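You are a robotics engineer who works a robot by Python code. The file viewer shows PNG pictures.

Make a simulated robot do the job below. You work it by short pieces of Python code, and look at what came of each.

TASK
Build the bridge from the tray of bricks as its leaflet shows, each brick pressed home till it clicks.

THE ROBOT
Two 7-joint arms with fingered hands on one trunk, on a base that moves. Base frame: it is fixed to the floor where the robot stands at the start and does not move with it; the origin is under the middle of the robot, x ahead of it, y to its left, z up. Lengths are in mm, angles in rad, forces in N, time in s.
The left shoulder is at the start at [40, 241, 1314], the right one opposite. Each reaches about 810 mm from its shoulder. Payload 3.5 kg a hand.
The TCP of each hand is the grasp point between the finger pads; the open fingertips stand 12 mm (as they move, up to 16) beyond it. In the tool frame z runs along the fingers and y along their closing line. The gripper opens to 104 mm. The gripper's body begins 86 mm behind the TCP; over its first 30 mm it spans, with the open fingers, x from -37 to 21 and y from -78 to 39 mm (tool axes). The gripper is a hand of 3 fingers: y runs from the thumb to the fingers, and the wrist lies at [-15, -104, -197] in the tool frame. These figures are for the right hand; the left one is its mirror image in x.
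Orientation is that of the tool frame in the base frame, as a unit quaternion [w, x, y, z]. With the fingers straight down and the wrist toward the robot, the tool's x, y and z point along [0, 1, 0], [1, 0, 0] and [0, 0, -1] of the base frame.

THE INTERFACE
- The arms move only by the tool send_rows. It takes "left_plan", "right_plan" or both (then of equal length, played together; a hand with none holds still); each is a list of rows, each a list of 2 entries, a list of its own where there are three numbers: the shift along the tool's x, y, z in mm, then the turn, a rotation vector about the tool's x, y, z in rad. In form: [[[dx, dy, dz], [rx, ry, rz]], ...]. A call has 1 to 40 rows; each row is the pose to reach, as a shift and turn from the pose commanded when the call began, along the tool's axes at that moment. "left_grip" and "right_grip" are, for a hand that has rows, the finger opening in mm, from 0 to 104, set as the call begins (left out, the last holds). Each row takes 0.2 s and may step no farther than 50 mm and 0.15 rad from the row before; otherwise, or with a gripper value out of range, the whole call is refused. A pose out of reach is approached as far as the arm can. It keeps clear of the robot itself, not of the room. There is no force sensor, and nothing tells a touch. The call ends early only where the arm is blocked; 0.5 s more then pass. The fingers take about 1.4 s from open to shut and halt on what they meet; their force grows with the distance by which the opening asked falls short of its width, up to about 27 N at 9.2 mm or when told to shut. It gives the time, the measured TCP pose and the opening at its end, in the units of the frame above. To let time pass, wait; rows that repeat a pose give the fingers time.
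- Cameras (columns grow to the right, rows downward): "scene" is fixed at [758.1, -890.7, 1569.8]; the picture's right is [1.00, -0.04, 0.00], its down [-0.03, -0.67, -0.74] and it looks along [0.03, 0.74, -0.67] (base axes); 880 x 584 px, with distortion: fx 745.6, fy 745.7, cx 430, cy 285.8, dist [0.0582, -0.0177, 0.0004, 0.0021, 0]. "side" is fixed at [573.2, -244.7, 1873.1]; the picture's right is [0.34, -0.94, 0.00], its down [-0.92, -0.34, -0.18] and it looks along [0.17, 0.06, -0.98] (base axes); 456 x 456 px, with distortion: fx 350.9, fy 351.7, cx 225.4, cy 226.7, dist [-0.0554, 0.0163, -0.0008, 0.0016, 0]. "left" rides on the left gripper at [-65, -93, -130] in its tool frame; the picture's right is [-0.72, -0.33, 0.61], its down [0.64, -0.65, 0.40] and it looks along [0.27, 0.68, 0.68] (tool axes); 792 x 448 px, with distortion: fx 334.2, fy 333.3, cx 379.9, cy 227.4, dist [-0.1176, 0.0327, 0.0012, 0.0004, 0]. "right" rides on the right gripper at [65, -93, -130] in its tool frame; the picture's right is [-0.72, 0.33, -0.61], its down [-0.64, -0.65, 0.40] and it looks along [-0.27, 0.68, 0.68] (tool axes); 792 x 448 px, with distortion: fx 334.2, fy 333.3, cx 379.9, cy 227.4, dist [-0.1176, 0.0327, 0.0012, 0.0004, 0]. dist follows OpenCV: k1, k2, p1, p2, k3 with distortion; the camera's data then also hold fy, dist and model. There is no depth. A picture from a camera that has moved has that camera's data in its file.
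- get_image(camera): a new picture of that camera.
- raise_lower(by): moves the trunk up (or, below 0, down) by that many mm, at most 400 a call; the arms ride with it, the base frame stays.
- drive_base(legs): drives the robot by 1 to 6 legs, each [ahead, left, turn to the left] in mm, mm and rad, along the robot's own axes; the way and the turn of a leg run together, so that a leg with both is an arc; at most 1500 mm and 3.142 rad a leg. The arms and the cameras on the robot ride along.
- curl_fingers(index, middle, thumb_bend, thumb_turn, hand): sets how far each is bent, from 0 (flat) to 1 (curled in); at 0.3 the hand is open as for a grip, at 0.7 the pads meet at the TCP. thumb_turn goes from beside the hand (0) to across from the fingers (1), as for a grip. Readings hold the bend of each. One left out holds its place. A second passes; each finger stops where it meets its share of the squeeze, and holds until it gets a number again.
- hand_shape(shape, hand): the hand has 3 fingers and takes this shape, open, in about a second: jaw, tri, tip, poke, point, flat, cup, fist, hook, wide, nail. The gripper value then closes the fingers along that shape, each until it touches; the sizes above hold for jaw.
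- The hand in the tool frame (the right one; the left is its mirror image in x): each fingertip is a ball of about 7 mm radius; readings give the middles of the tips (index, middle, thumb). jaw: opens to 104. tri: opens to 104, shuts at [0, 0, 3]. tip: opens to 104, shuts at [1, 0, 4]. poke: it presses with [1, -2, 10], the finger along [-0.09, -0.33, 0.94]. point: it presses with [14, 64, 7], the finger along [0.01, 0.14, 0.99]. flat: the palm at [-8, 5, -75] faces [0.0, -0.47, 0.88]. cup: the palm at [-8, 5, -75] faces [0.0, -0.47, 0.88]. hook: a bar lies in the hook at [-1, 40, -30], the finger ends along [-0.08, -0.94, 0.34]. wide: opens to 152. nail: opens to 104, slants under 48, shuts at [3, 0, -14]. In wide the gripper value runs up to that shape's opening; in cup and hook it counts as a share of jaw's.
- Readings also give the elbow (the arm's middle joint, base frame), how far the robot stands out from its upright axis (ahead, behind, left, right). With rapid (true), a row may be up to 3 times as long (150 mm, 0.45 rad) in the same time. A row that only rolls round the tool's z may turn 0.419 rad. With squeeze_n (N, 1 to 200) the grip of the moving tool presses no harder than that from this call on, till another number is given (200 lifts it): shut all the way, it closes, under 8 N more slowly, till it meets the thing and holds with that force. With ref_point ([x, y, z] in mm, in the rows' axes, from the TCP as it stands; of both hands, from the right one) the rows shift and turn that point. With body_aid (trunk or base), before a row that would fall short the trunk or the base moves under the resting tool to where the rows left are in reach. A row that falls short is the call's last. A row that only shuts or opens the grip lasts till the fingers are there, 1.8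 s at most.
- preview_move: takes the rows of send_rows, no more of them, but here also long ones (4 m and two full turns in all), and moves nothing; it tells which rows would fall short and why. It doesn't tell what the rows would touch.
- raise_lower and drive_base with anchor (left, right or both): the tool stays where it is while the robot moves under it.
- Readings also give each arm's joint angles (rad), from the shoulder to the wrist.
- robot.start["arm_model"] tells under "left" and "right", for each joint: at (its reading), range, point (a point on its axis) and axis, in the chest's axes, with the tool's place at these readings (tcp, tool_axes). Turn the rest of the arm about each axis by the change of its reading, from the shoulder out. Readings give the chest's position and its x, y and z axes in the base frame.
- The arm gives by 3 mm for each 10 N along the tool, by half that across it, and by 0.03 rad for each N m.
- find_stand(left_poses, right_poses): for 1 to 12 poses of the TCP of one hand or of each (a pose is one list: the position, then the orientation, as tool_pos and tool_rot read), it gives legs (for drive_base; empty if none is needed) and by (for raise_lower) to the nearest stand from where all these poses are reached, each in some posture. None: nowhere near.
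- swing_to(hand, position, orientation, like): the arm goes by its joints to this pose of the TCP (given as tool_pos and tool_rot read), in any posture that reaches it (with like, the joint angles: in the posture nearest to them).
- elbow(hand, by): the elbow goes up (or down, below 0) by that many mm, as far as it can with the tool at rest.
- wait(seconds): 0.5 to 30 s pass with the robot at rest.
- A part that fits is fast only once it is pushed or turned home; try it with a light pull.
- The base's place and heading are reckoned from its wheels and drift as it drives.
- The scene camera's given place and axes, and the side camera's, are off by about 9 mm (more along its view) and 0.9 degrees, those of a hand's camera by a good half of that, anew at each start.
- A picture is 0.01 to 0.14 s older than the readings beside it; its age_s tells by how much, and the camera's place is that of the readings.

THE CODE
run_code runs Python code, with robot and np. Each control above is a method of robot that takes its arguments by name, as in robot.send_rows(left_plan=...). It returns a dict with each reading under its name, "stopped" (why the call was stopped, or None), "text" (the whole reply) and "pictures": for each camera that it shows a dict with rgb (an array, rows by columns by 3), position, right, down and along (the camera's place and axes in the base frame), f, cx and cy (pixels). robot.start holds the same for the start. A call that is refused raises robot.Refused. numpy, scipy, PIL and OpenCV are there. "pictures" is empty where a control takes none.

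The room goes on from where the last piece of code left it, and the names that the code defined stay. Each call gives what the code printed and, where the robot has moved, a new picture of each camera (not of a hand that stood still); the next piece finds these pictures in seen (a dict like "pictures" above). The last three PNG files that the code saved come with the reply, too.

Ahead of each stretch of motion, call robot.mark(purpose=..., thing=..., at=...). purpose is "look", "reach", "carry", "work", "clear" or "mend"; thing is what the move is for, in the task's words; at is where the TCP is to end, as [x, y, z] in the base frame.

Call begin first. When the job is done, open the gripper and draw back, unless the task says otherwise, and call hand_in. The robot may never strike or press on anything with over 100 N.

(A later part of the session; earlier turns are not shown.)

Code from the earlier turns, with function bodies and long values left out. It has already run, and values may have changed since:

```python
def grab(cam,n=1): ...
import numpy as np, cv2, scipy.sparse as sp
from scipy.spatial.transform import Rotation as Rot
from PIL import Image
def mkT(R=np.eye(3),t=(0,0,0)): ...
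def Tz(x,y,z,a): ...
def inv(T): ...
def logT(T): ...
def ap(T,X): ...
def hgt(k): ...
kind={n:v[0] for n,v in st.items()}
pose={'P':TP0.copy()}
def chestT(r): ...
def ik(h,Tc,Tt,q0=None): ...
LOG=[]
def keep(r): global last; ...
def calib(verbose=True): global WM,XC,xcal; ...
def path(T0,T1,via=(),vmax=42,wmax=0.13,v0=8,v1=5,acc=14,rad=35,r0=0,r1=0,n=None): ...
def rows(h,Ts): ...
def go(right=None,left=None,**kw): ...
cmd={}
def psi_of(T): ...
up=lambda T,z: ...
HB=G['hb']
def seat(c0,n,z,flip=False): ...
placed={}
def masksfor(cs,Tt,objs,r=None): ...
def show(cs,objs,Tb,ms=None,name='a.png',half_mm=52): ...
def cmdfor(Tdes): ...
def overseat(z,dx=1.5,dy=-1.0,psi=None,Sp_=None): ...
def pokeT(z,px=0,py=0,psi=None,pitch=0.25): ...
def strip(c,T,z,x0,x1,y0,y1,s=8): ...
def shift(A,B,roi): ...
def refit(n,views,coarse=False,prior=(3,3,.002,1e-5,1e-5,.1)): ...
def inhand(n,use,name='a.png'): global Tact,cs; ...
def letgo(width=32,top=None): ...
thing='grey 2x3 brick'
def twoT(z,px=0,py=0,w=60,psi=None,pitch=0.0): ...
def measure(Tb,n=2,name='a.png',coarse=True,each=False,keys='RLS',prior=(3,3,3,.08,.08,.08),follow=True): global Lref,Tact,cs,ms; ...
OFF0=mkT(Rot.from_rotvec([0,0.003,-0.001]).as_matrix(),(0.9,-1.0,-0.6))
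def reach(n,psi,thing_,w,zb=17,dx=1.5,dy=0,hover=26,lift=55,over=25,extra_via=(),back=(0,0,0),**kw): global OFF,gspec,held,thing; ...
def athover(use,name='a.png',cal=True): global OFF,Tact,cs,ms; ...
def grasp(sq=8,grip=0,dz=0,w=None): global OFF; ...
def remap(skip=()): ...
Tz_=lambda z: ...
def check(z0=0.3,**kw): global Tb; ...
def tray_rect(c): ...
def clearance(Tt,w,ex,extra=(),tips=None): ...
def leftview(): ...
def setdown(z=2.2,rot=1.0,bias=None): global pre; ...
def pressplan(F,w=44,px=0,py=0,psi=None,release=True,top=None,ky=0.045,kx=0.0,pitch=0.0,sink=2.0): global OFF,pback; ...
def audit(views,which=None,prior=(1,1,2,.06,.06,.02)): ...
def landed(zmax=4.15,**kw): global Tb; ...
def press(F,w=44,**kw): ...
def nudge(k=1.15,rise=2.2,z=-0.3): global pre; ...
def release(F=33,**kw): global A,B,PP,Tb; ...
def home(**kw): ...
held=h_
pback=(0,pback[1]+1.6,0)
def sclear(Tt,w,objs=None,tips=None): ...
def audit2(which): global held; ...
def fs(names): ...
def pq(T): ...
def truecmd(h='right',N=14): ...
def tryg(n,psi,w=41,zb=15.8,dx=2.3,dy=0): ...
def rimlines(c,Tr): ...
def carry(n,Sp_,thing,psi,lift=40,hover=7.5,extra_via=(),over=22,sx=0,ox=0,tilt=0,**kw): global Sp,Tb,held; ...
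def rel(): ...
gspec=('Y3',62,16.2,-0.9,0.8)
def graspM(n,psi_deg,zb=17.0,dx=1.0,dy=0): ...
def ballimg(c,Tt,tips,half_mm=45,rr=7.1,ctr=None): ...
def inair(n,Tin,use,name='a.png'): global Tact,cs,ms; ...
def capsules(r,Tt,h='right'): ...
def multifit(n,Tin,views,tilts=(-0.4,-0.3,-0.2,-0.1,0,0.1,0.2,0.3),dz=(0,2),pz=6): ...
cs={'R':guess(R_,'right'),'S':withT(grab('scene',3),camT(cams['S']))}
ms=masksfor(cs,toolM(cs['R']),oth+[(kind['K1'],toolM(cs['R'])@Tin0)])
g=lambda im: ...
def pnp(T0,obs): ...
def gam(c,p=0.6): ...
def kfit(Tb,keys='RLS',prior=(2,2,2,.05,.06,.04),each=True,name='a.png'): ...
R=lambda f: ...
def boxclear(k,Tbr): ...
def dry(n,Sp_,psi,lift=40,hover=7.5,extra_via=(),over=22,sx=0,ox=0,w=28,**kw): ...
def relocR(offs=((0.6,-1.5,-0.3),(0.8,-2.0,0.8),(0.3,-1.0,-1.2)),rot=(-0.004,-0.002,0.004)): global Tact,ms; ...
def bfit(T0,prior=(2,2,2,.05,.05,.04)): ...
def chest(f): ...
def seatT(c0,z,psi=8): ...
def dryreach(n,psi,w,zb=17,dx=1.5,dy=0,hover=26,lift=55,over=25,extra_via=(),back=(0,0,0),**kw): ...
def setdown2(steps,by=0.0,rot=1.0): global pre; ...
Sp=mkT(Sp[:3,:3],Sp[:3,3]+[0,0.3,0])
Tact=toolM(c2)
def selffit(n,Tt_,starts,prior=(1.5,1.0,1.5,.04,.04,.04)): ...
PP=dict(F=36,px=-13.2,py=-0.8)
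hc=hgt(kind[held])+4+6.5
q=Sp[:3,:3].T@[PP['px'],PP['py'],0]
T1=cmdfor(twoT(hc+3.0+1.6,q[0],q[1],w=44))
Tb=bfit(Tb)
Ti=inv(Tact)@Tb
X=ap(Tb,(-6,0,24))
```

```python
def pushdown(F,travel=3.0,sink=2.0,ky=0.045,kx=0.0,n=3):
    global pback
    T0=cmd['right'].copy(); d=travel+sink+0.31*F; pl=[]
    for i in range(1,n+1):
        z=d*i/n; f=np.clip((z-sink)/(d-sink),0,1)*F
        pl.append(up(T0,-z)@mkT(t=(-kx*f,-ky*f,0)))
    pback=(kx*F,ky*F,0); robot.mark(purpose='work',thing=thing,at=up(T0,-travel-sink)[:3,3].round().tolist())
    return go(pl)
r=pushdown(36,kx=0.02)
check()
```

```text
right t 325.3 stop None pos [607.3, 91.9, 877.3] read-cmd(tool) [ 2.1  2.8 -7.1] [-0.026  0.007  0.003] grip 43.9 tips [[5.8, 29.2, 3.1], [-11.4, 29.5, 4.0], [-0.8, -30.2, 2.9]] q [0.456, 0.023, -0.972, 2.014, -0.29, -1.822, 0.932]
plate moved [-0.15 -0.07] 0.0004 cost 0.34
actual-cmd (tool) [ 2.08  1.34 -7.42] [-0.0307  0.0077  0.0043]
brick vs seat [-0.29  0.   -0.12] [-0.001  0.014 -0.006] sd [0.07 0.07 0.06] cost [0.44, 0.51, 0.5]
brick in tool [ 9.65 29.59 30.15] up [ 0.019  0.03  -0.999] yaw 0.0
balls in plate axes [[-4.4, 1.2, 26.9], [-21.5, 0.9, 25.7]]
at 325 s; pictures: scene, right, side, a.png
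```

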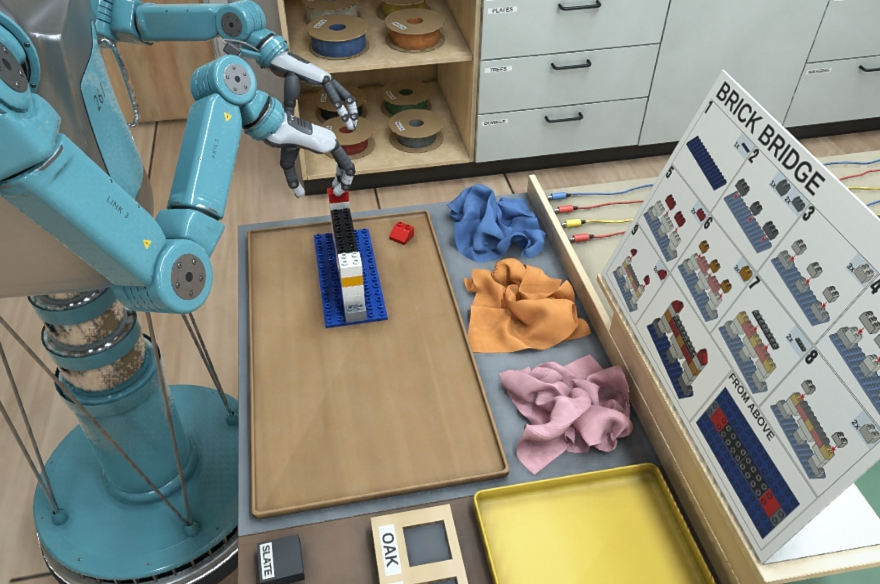

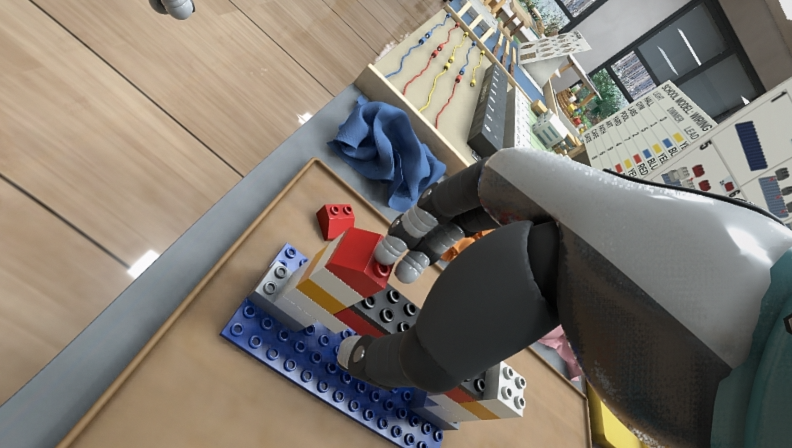

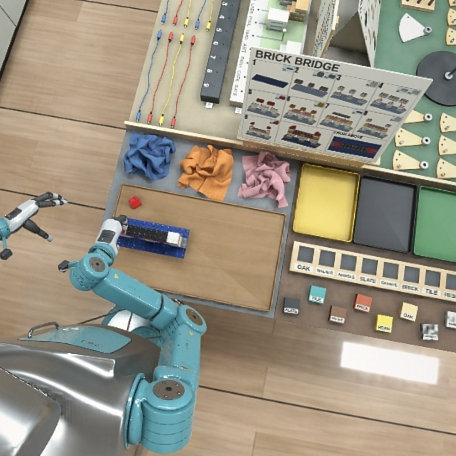

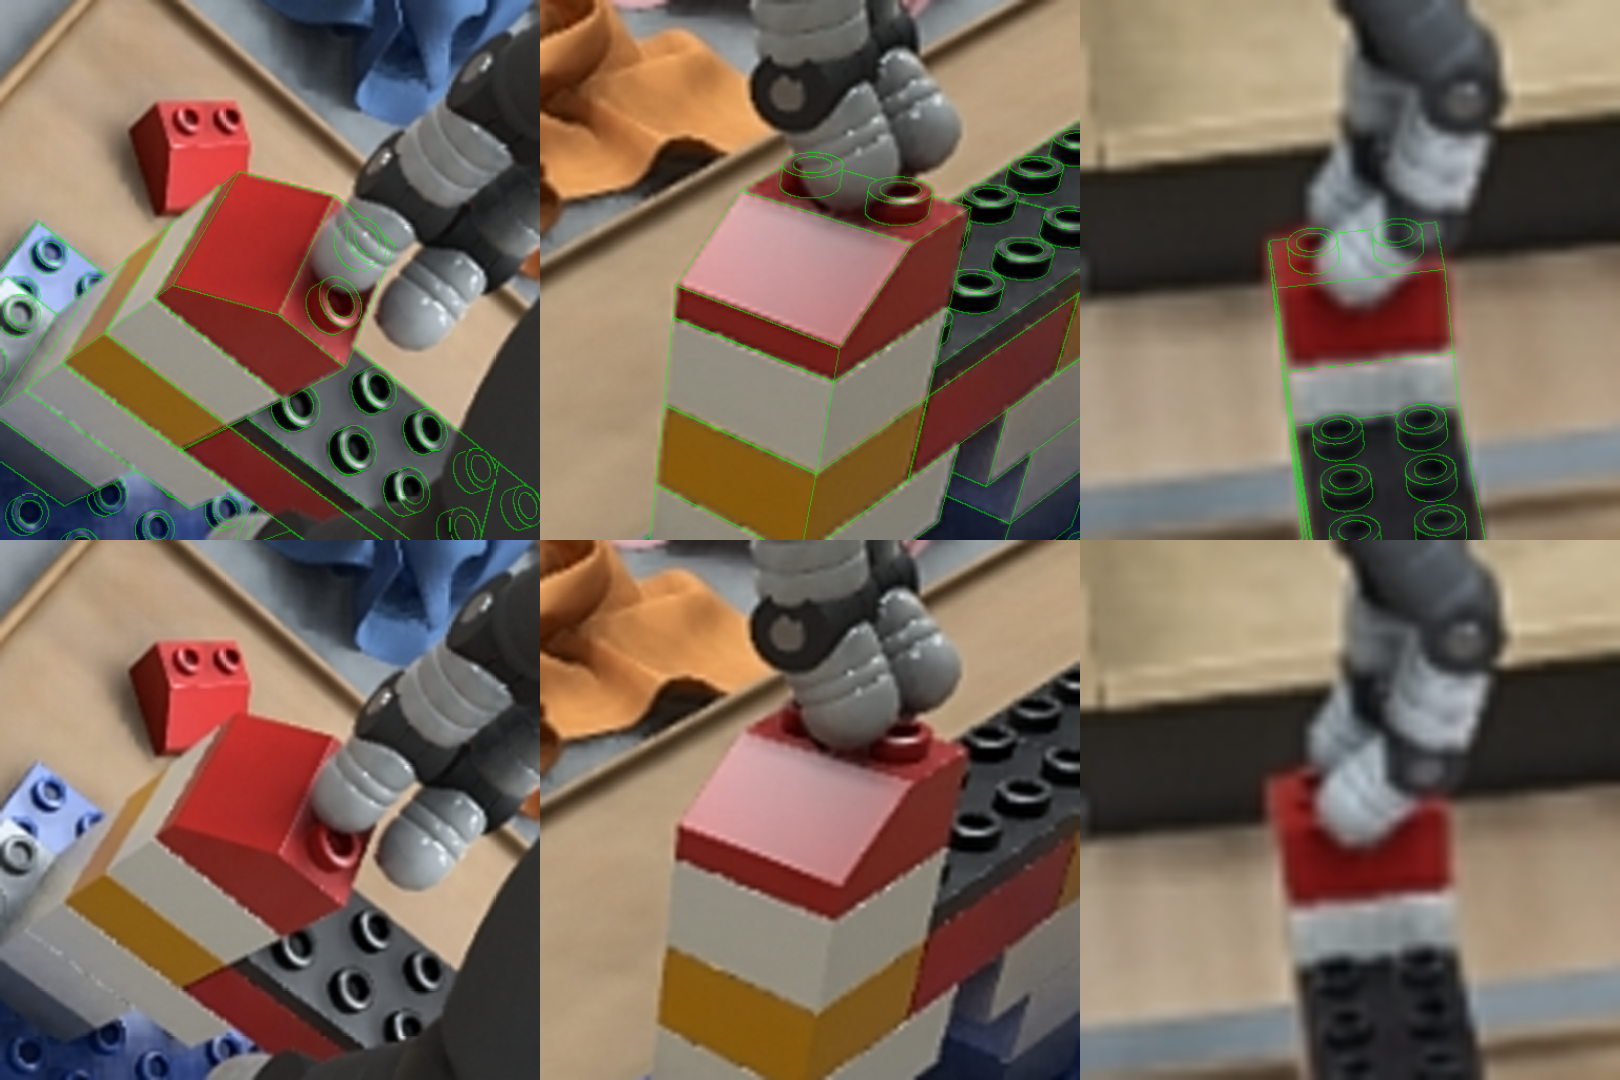

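```python
ob={**placed,held:Sp}
print(refit('S1',[(cs[k],ms[k]) for k in cs]))
def bodyclear(T):
    # the gripper's body box, as the manual gives it, against the tower
    P_=np.array([[x,y,z] for x in np.linspace(-37,21,12) for y in np.linspace(-78,39,24) for z in (-86,-96,-106,-116)]); P_=ap(T,P_); o=99
    for n,Tn in ob.items():
        q=ap(inv(pose['P']@Tn),P_); hw=np.array([kind[n][0]*8,kind[n][1]*8]); h=hgt(kind[n])+4
        o=min(o,np.linalg.norm(np.maximum(np.c_[np.abs(q[:,:2])-hw,q[:,2]-h],0),axis=1).min())
    return round(o,1)
for roll in (0,-0.1,-0.2):
    T=graspM('S1',-32,15.3,5.3)@mkT(Rot.from_rotvec([0,roll,0]).as_matrix())
    q,e,mg=ik('right',chestT(last),WM@T,last['right_joint angles'])
    print(roll,np.degrees(psi_of(T)).round(1),'wrist',ap(T,(-15,-104,-197)).round(0),sclear(T,42,ob),'body',bodyclear(T),clearance(T,42,['S1','P']),'ik',round(e,1),mg.round(2))
dryreach('S1',-32,42,zb=15.3,dx=5.3,dy=0,hover=27,lift=44,over=105,back=np.array(pback)*1.5)
```

```text
([-0.5, -0.8], np.float64(0.004), [0.38, 0.36, 0.23])
0 -33.5 wrist [642. 172. 955.] {'10-S2': 12.6, '10-W1': 24.5, '9-S2': 27.2, '9-W1': 36.0} body 17.5 {} ik 0.0 [1.96 0.1  1.25 0.62 2.68 0.52 1.12]
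-0.1 -33.5 wrist [653. 188. 956.] {'10-S2': 24.5, '10-W1': 34.7, '9-S2': 38.4, '9-W1': 45.9} body 26.3 {} ik 5.2 [1.85 0.   0.99 0.39 2.36 0.58 1.15]
-0.2 -33.5 wrist [664. 205. 954.] {'10-S2': 36.5, '10-W1': 45.0, '9-S2': 49.7, '9-W1': 56.0} body 35.3 {} ik 20.3 [1.84 0.   0.99 0.4  2.34 0.53 1.21]
every row is in reach
[606.  90. 884.] 10.0 ('0-S2', 1.2)
[617.  94. 907.] 8.0 ('0-S2', 23.5)
[653. 105. 907.] 2.0 ('6-S2', 24.1)
[685. 115. 902.] -5.0 ('6-S2', 19.6)
[715. 124. 896.] -12.0 ('6-S2', 36.1)
[736. 130. 874.] -19.0 ('7-S2', 49.9)
[738. 130. 840.] -26.0 ('8-S2', 47.7)
[738. 130. 814.] -30.0 ('8-S2', 46.8)
[738. 130. 797.] -33.0 ('10-S2', 36.7)
[738. 130. 788.] -33.0 ('10-S2', 30.2)
at 325 s; pictures: scene, side
```

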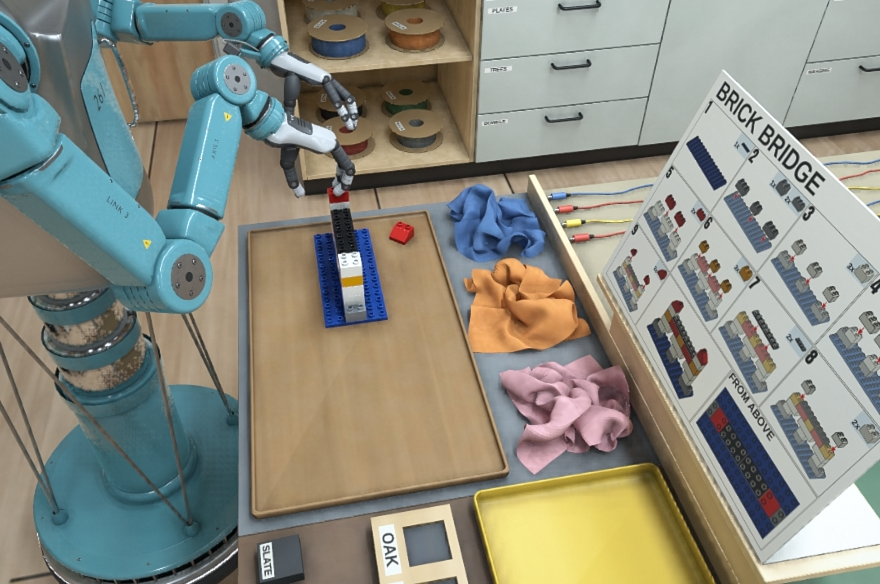

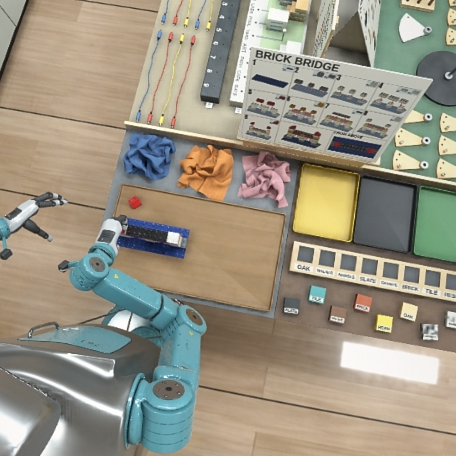

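```python
r=reach('S1',-32,'red slope brick',42,zb=15.3,dx=5.3,dy=0,hover=27,lift=44,over=105,back=np.array(pback)*1.5)
if r:
    athover(['S1','P'])
    print(robot.preview_move(right_plan=rows('right',path(cmd['right'],cmdfor(graspM(*gspec)),v1=4)))['text'].split('\n')[0], last['right_elbow'])
    Image.fromarray(grab('left',2)['rgb']).resize((1584,896),Image.LANCZOS).save('b.png')
```

```text
10 every row is in reach
right t 327.7 stop None pos [736.9, 130.2, 787.2] read-cmd(tool) [-0.7 -0.6  0.8] [-0.003 -0.003 -0.005] grip 41.3 tips [[6.8, 27.9, 4.5], [-10.5, 28.3, 4.0], [-0.6, -28.7, 2.8]] q [1.018, -0.237, -1.297, 0.824, 0.185, -1.606, 1.864]
plate moved [-0.12  0.09] -0.001 0.33
{}
{'S1': ([-0.0, -0.0], np.float64(0.0), [0.65, 0.16])}
actual-cmd [ 0.054 -0.721  0.697 -0.002 -0.004 -0.003]
every row is in reach [534.5, -74.2, 1047.2]
at 328 s; pictures: scene, right, side, a.png, b.png
```

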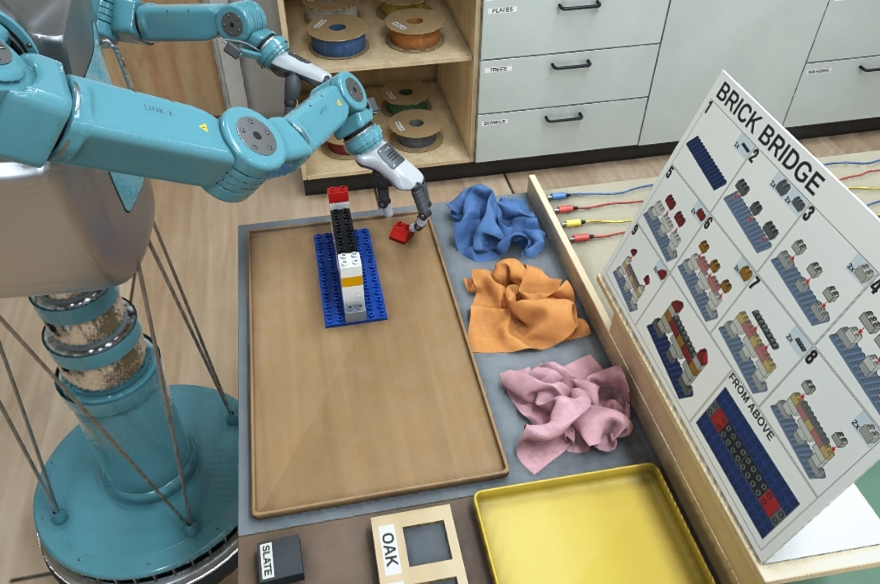

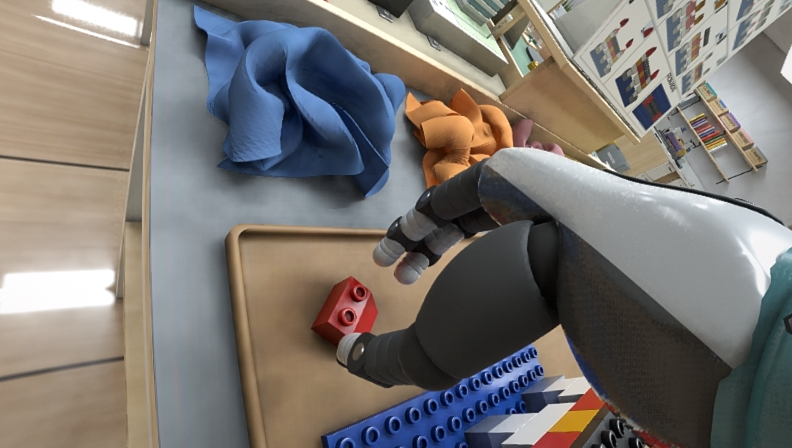

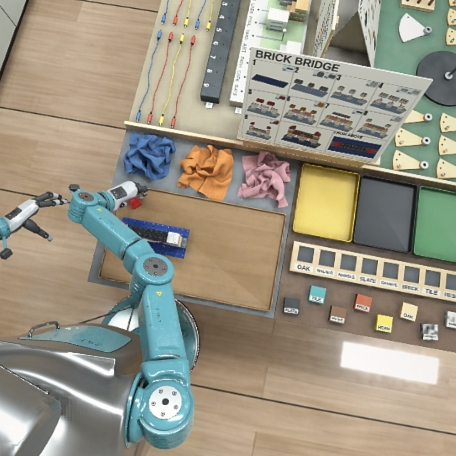

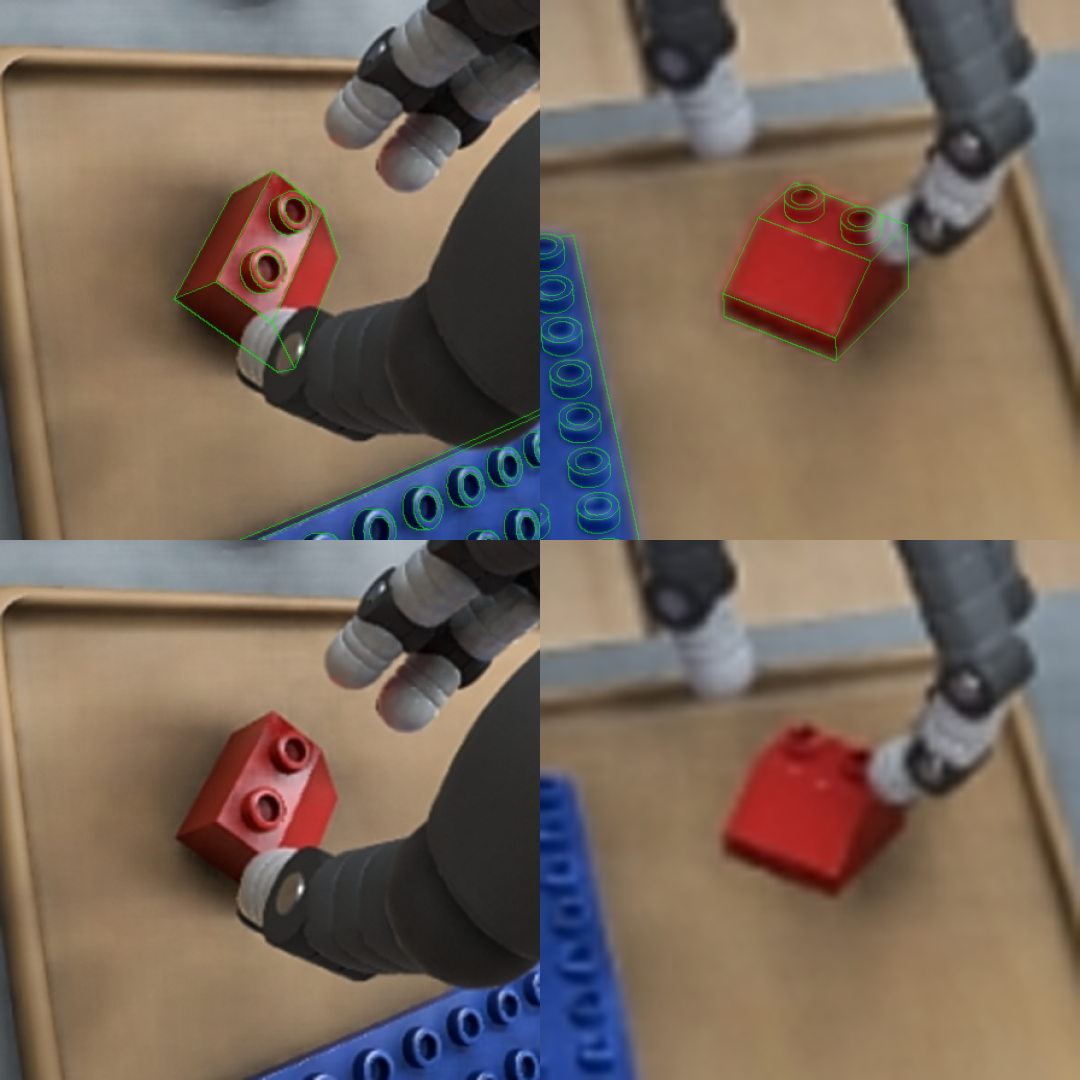

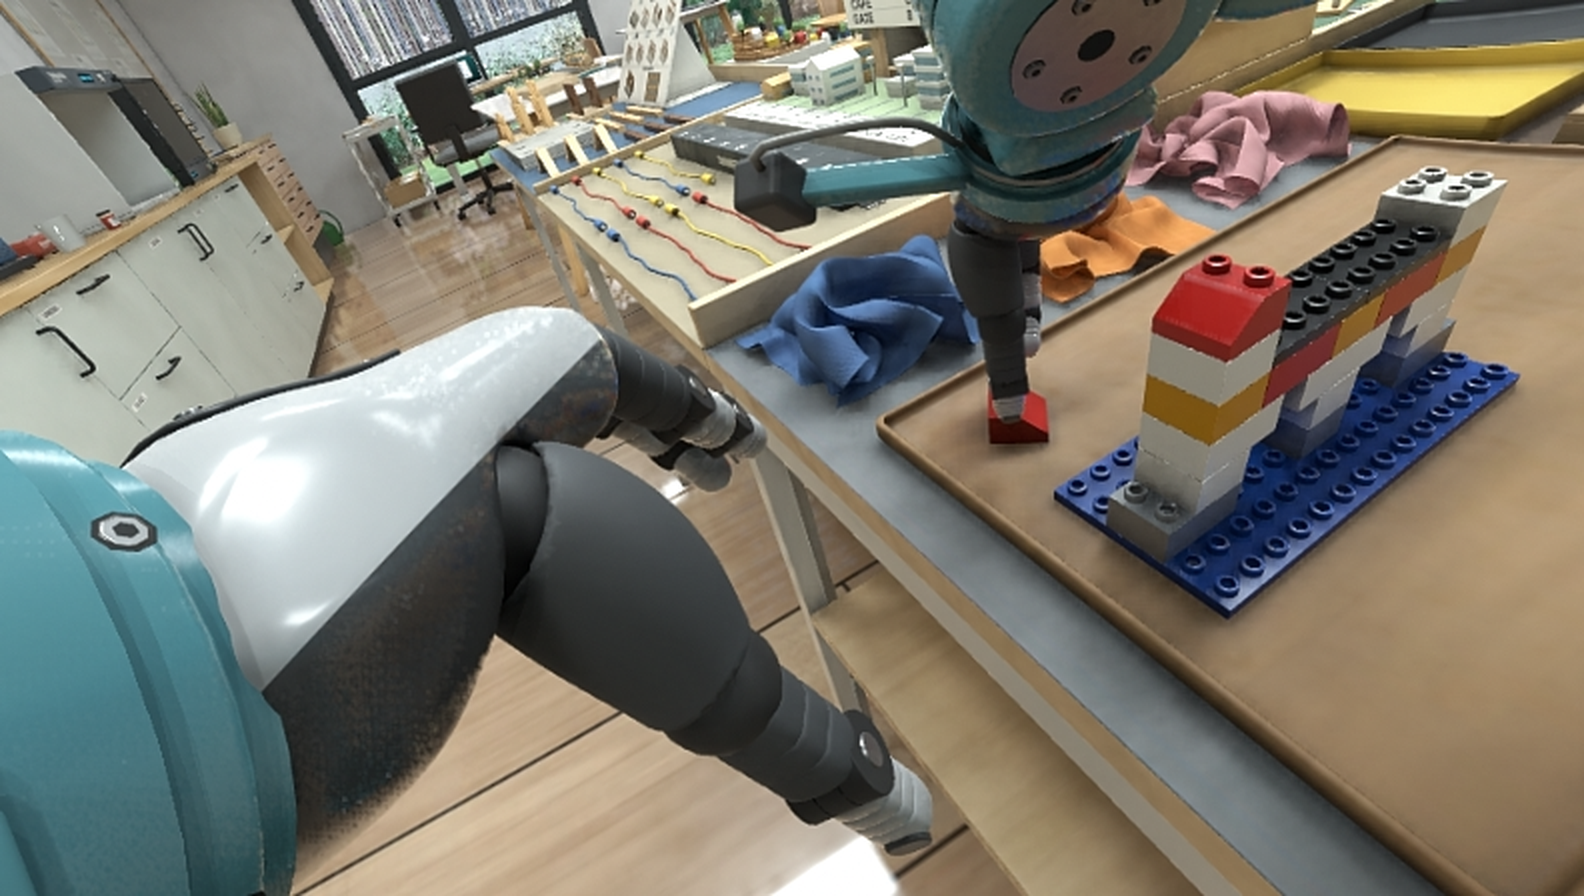

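```python
r=grasp(sq=200,grip=24)
Tb,Tin=inhand('S1',['P'])
```

```text
right t 328.8 stop None pos [738.1, 131.0, 761.4] read-cmd(tool) [0.3 0.2 0.3] [-0.003 -0.003 -0.002] grip 41.3 tips [[6.8, 27.9, 4.5], [-10.5, 28.3, 4.0], [-0.6, -28.7, 2.8]] q [1.04, -0.284, -1.417, 0.665, 0.284, -1.484, 1.913]
right t 330.1 stop None pos [738.0, 130.9, 761.3] read-cmd(tool) [0.1 0.1 0.4] [-0.003 -0.003 -0.002] grip 26.7 tips [[7.0, 19.0, 4.0], [-11.5, 19.9, 3.8], [0.2, -21.9, 2.9]] q [1.04, -0.284, -1.417, 0.667, 0.284, -1.484, 1.913]
actual-cmd [-0.105 -0.079  1.326 -0.004 -0.003 -0.   ] brick moved [ 0.58   0.025  0.616 -0.021 -0.009  0.021]
brick in tool [-5.34 -0.67 13.49] up [ 0.003  0.025 -1.   ] yaw -0.022 [0.56, 0.24]
at 330 s; pictures: scene, right, side, a.png
```

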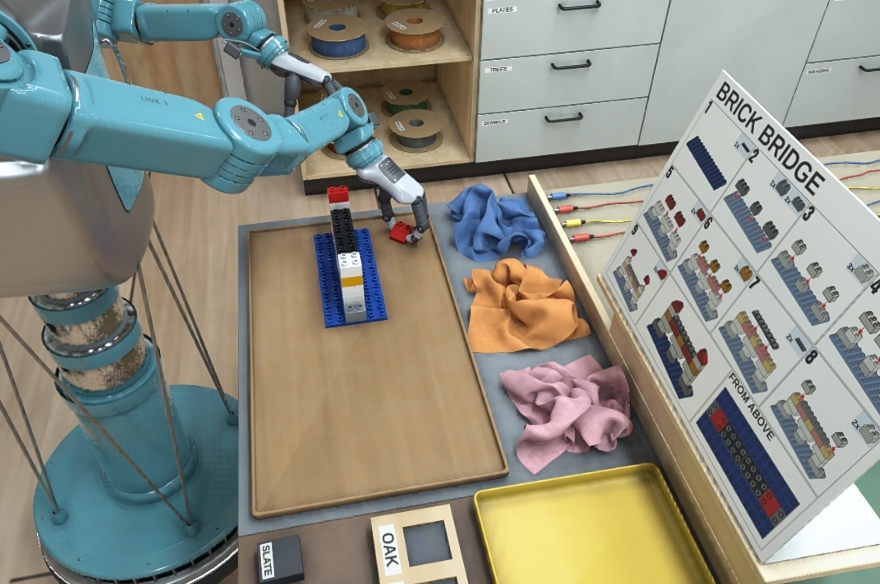

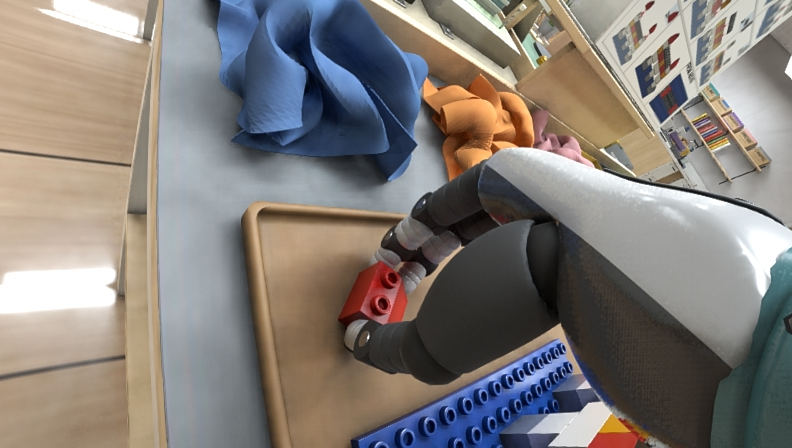

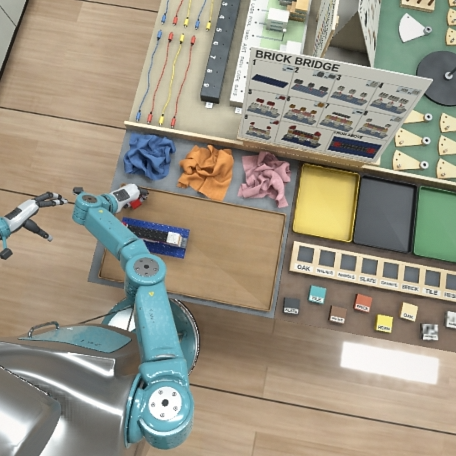

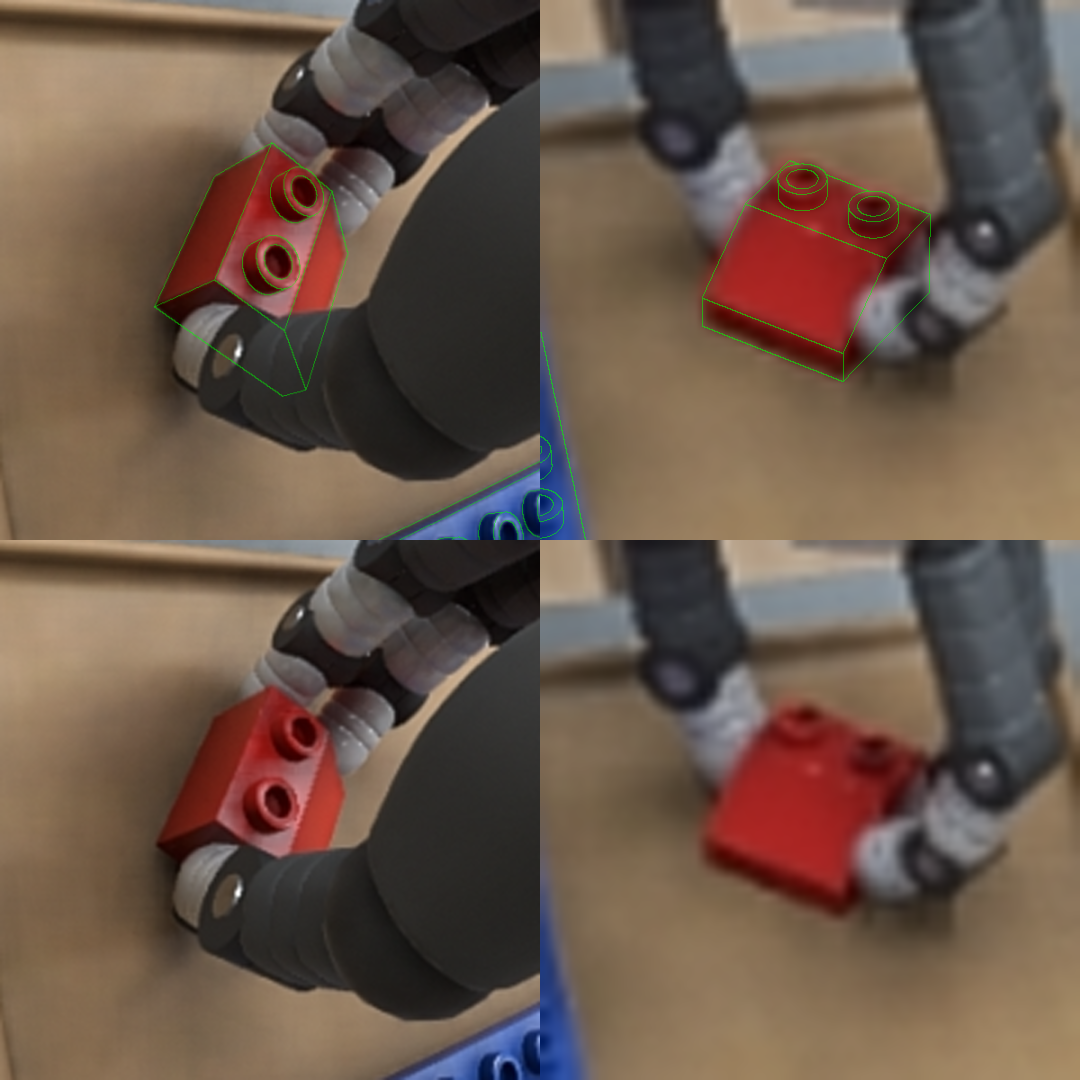

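```python
sS1=seat(1,2,5*HB,flip=True); sS1[:3,3]+=[0,-0.3,0]
OFF=mkT(OFF0[:3,:3],(0.2,-0.8,0.8))
dry('S1',sS1,8,lift=118,hover=8.5,over=27,v1=3,r1=16)
```

```text
psi 8.5 every row is in reach
[738. 131. 776.] -33.0 brick 62.8 hand 20.2
[738. 131. 803.] -30.0 brick 63.1 hand 39.2
[738. 131. 841.] -25.0 brick 63.8 hand 48.6
[732. 118. 876.] -19.0 brick 57.4 hand 48.8
[717.  83. 885.] -12.0 brick 48.1 hand 33.5
[702.  46. 889.] -5.0 brick 40.6 hand 39.6
[686.  10. 892.] 1.0 brick 35.8 hand 39.8
[674. -20. 895.] 5.0 brick 28.5 hand 32.9
[664. -41. 891.] 8.0 brick 24.2 hand 25.7
[662. -46. 878.] 9.0 brick 10.9 hand 13.0
[662. -46. 871.] 9.0 brick 4.5 hand 7.0
at 330 s; pictures: scene, side
```

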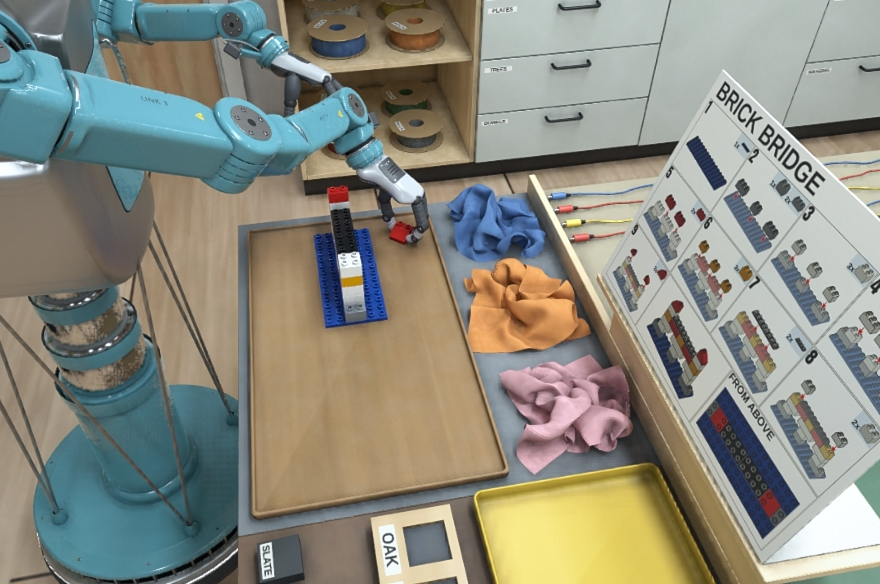

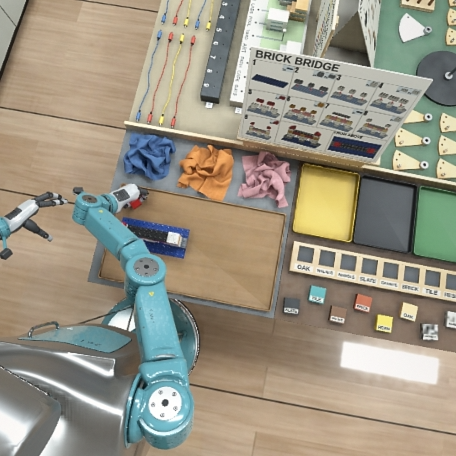

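```python
r=carry('S1',sS1,thing,8,lift=118,hover=8.0,over=27,v1=3,r1=16)
if r: Tb=measure(Tb,each=True); rel()
```

```text
psi 8.5 rows 11 every row is in reach
right t 332.9 stop None pos [663.0, -45.6, 870.6] read-cmd(tool) [0.3 0.8 0.3] [ 0.004 -0.005  0.001] grip 26.9 tips [[7.0, 19.0, 4.0], [-11.0, 19.9, 3.0], [1.0, -21.1, 3.5]] q [1.187, 0.735, -1.625, 2.232, 0.368, -1.539, 1.641]
plate moved [-0.04  0.12] -0.0006 cost 0.31
actual-cmd (tool) [ 0.09 -0.27  0.81] [ 0.0011 -0.006   0.0015]
brick vs seat [0.24 0.82 7.67] [ 0.015 -0.031 -0.016] sd [0.08 0.11 0.07] cost [0.57, 0.57, 0.33]
brick in tool [-5.36 -0.52 13.87] up [ 0.025  0.008 -1.   ] yaw -0.009
   R [ 0.076  0.46   7.927  0.01  -0.029 -0.019]
   L [ 0.455  0.909  8.15   0.022 -0.062 -0.002]
   S [ 0.179  0.915  7.627  0.009 -0.025 -0.009]
plate axes: [-0.24 -0.82  7.67] [-0.015  0.031 -0.016]
at 333 s; pictures: scene, right, side, a.png
```

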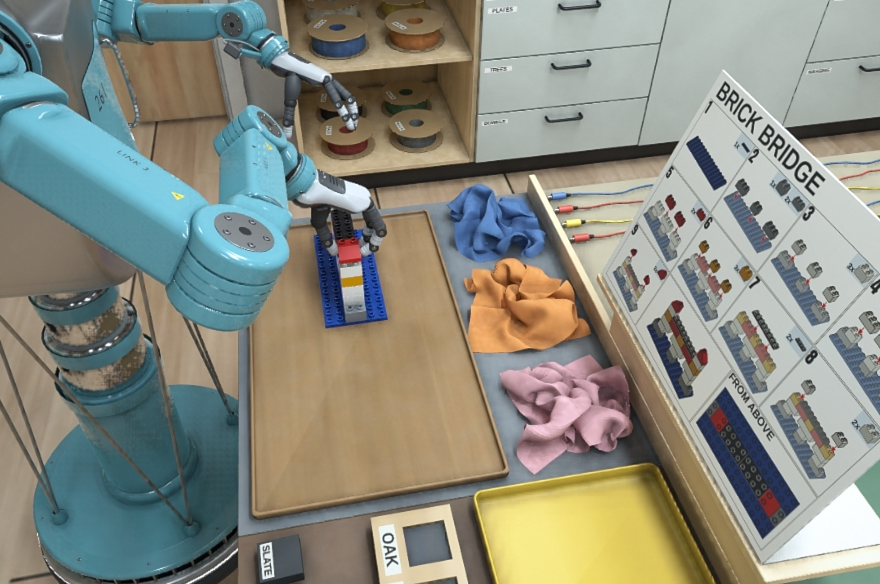

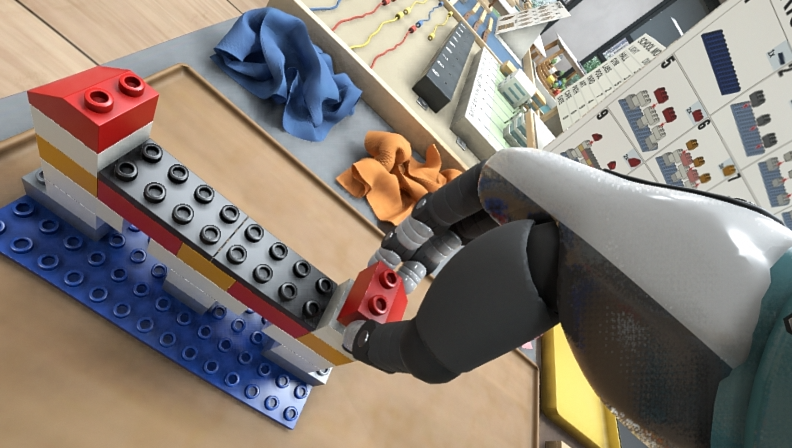

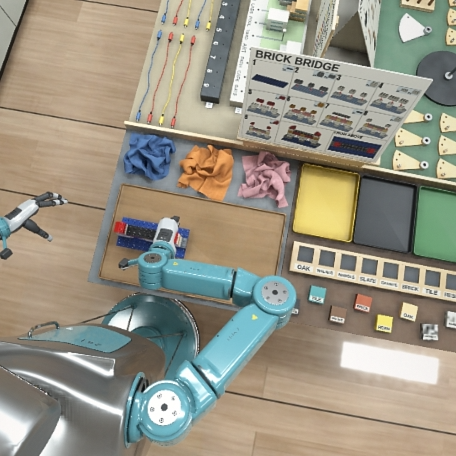

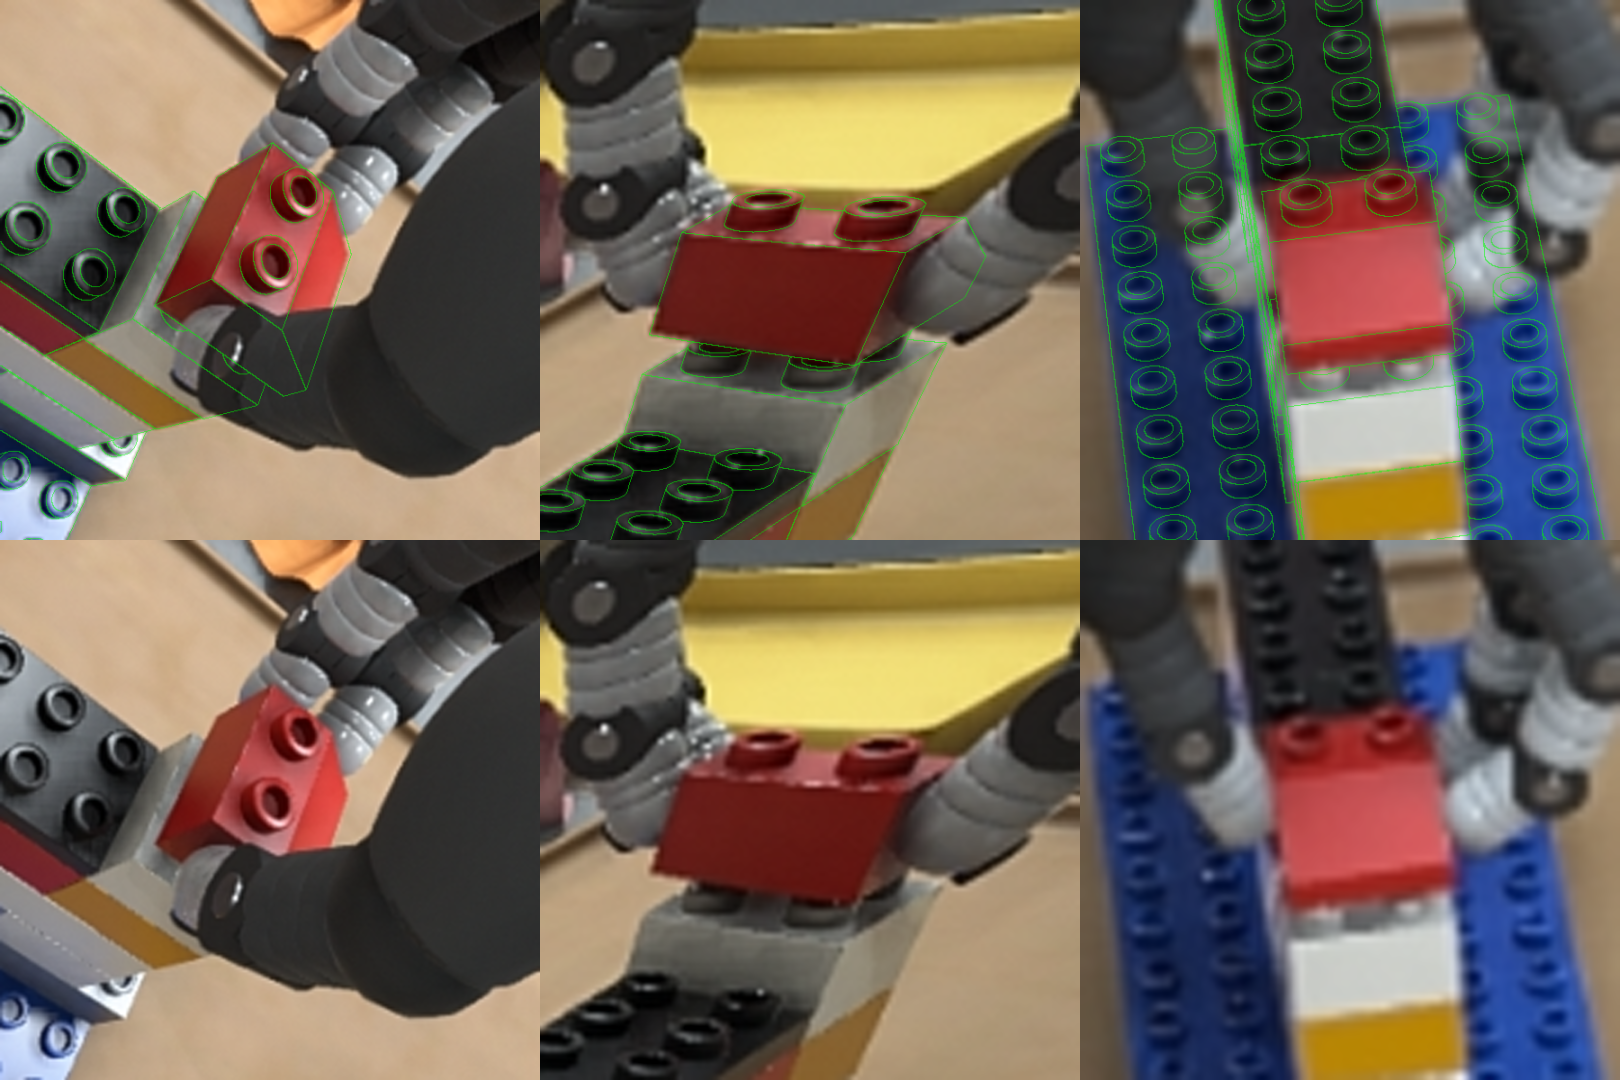

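```python
print(last['right_elbow'])
r=setdown2(((0,5.8),(0,4.9)),by=0.1)
Tb=measure(up(pose['P']@Sp,4.9),coarse=False,each=True); d=rel()
```

```text
[582.3, -351.6, 1101.8]
right t 333.8 stop None pos [661.1, -45.6, 867.9] read-cmd(tool) [ 0.8 -0.3  0.4] [-0.001 -0.006 -0.001] grip 26.4 tips [[7.0, 19.0, 4.0], [-11.0, 19.9, 3.0], [1.0, -21.1, 3.5]] q [1.176, 0.764, -1.618, 2.236, 0.37, -1.48, 1.634]
plate moved [-0.08  0.  ] -0.0002 cost 0.29
actual-cmd (tool) [ 0.53 -0.61  0.64] [-0.0032 -0.0032  0.0001]
brick vs seat [-0.71 -0.12  4.97] [0.012 0.005 0.017] sd [0.08 0.1  0.07] cost [0.54, 0.51, 0.3]
brick in tool [-5.25 -0.28 13.98] up [ 0.023  0.    -1.   ] yaw -0.024
   R [-0.806 -0.368  5.1    0.008  0.007  0.01 ]
   L [-0.25   0.124  4.608  0.013  0.013  0.039]
   S [-0.778  0.172  4.987  0.023  0.007  0.026]
plate axes: [0.71 0.12 4.97] [-0.012 -0.005  0.017]
at 334 s; pictures: scene, side, a.png
```

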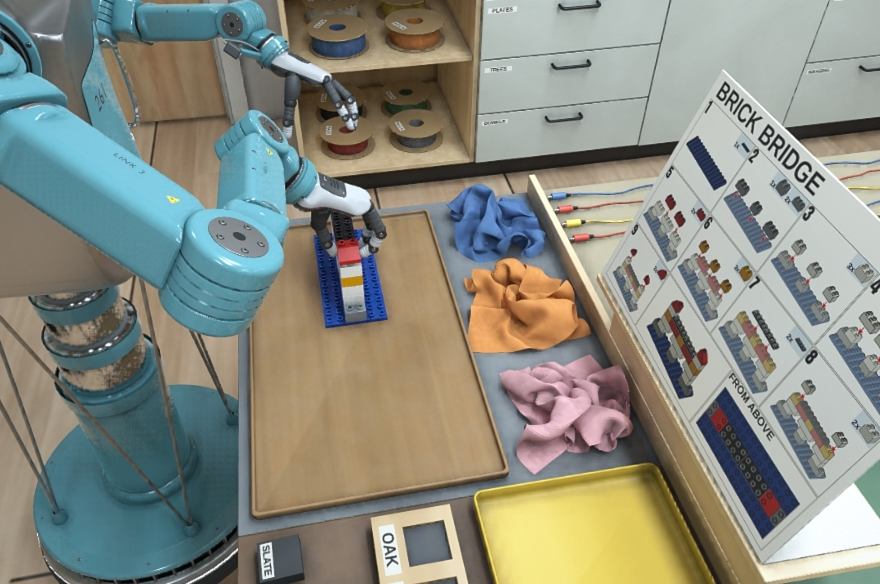

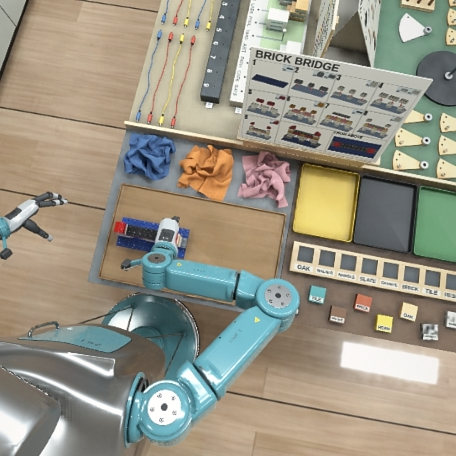

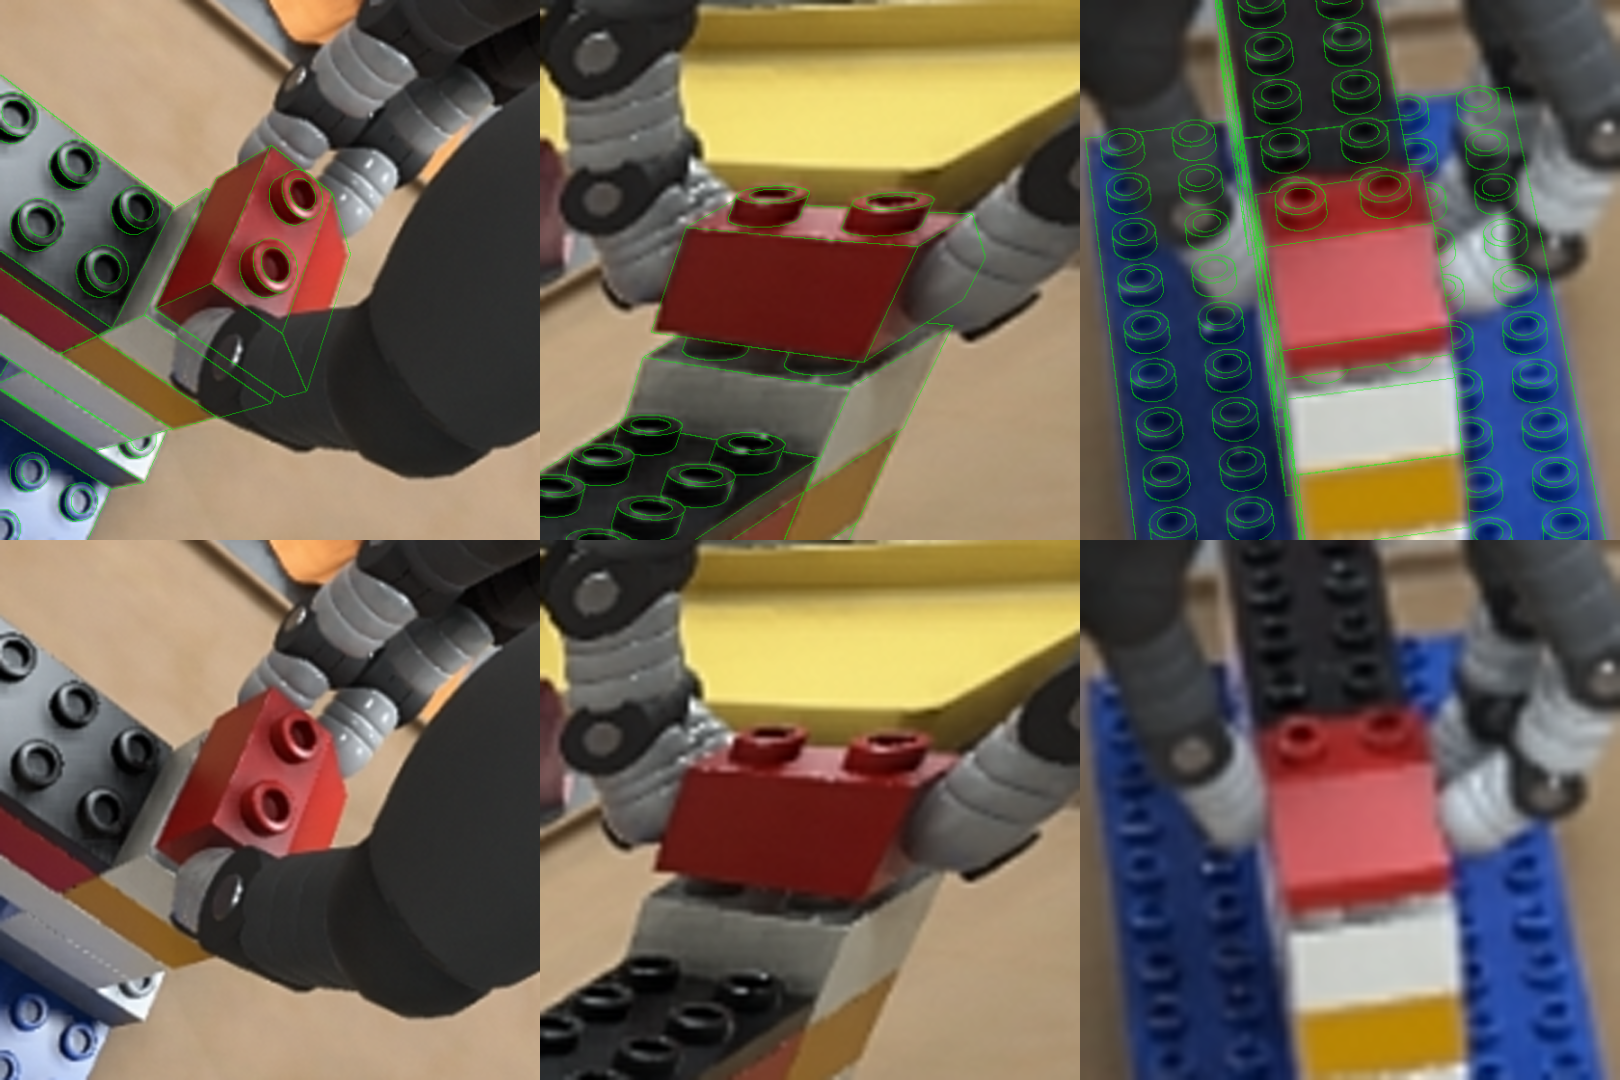

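```python
Tb=Tb@Tz(0,0,0,-0.007)
r=setdown2(((0,4.7),(0,3.0),(0,0.8)),by=0.12,rot=0.5)
ok=landed(each=True); rel(); print(ok)
```

```text
right t 335.0 stop None pos [662.0, -44.7, 865.4] read-cmd(tool) [ 2.2  0.6 -1.2] [-0.     0.002 -0.001] grip 27.5 tips [[7.0, 19.0, 4.0], [-11.0, 19.9, 3.0], [-0.3, -22.4, 3.3]] q [1.171, 0.763, -1.616, 2.224, 0.375, -1.473, 1.634]
plate moved [-0.07 -0.02] 0.0002 cost 0.3
actual-cmd (tool) [ 0.59  0.01 -0.89] [-0.002   0.0022 -0.0022]
brick vs seat [0.44 0.18 3.28] [-0.001 -0.032 -0.003] sd [0.07 0.1  0.08] cost [0.54, 0.44, 0.34]
brick in tool [-5.82 -0.54 12.98] up [ 0.062  0.006 -0.998] yaw -0.013
   R [ 0.094 -0.621  4.102 -0.01  -0.032 -0.008]
   L [ 1.032  0.287  3.289 -0.003 -0.045  0.   ]
   S [ 0.519  0.659  3.083  0.008 -0.045  0.013]
drift [ 0.054  0.624 -1.53   0.001  0.005 -0.002]
plate axes: [-0.44 -0.18  3.28] [ 0.001  0.032 -0.003]
True
at 335 s; pictures: scene, side, a.png
```

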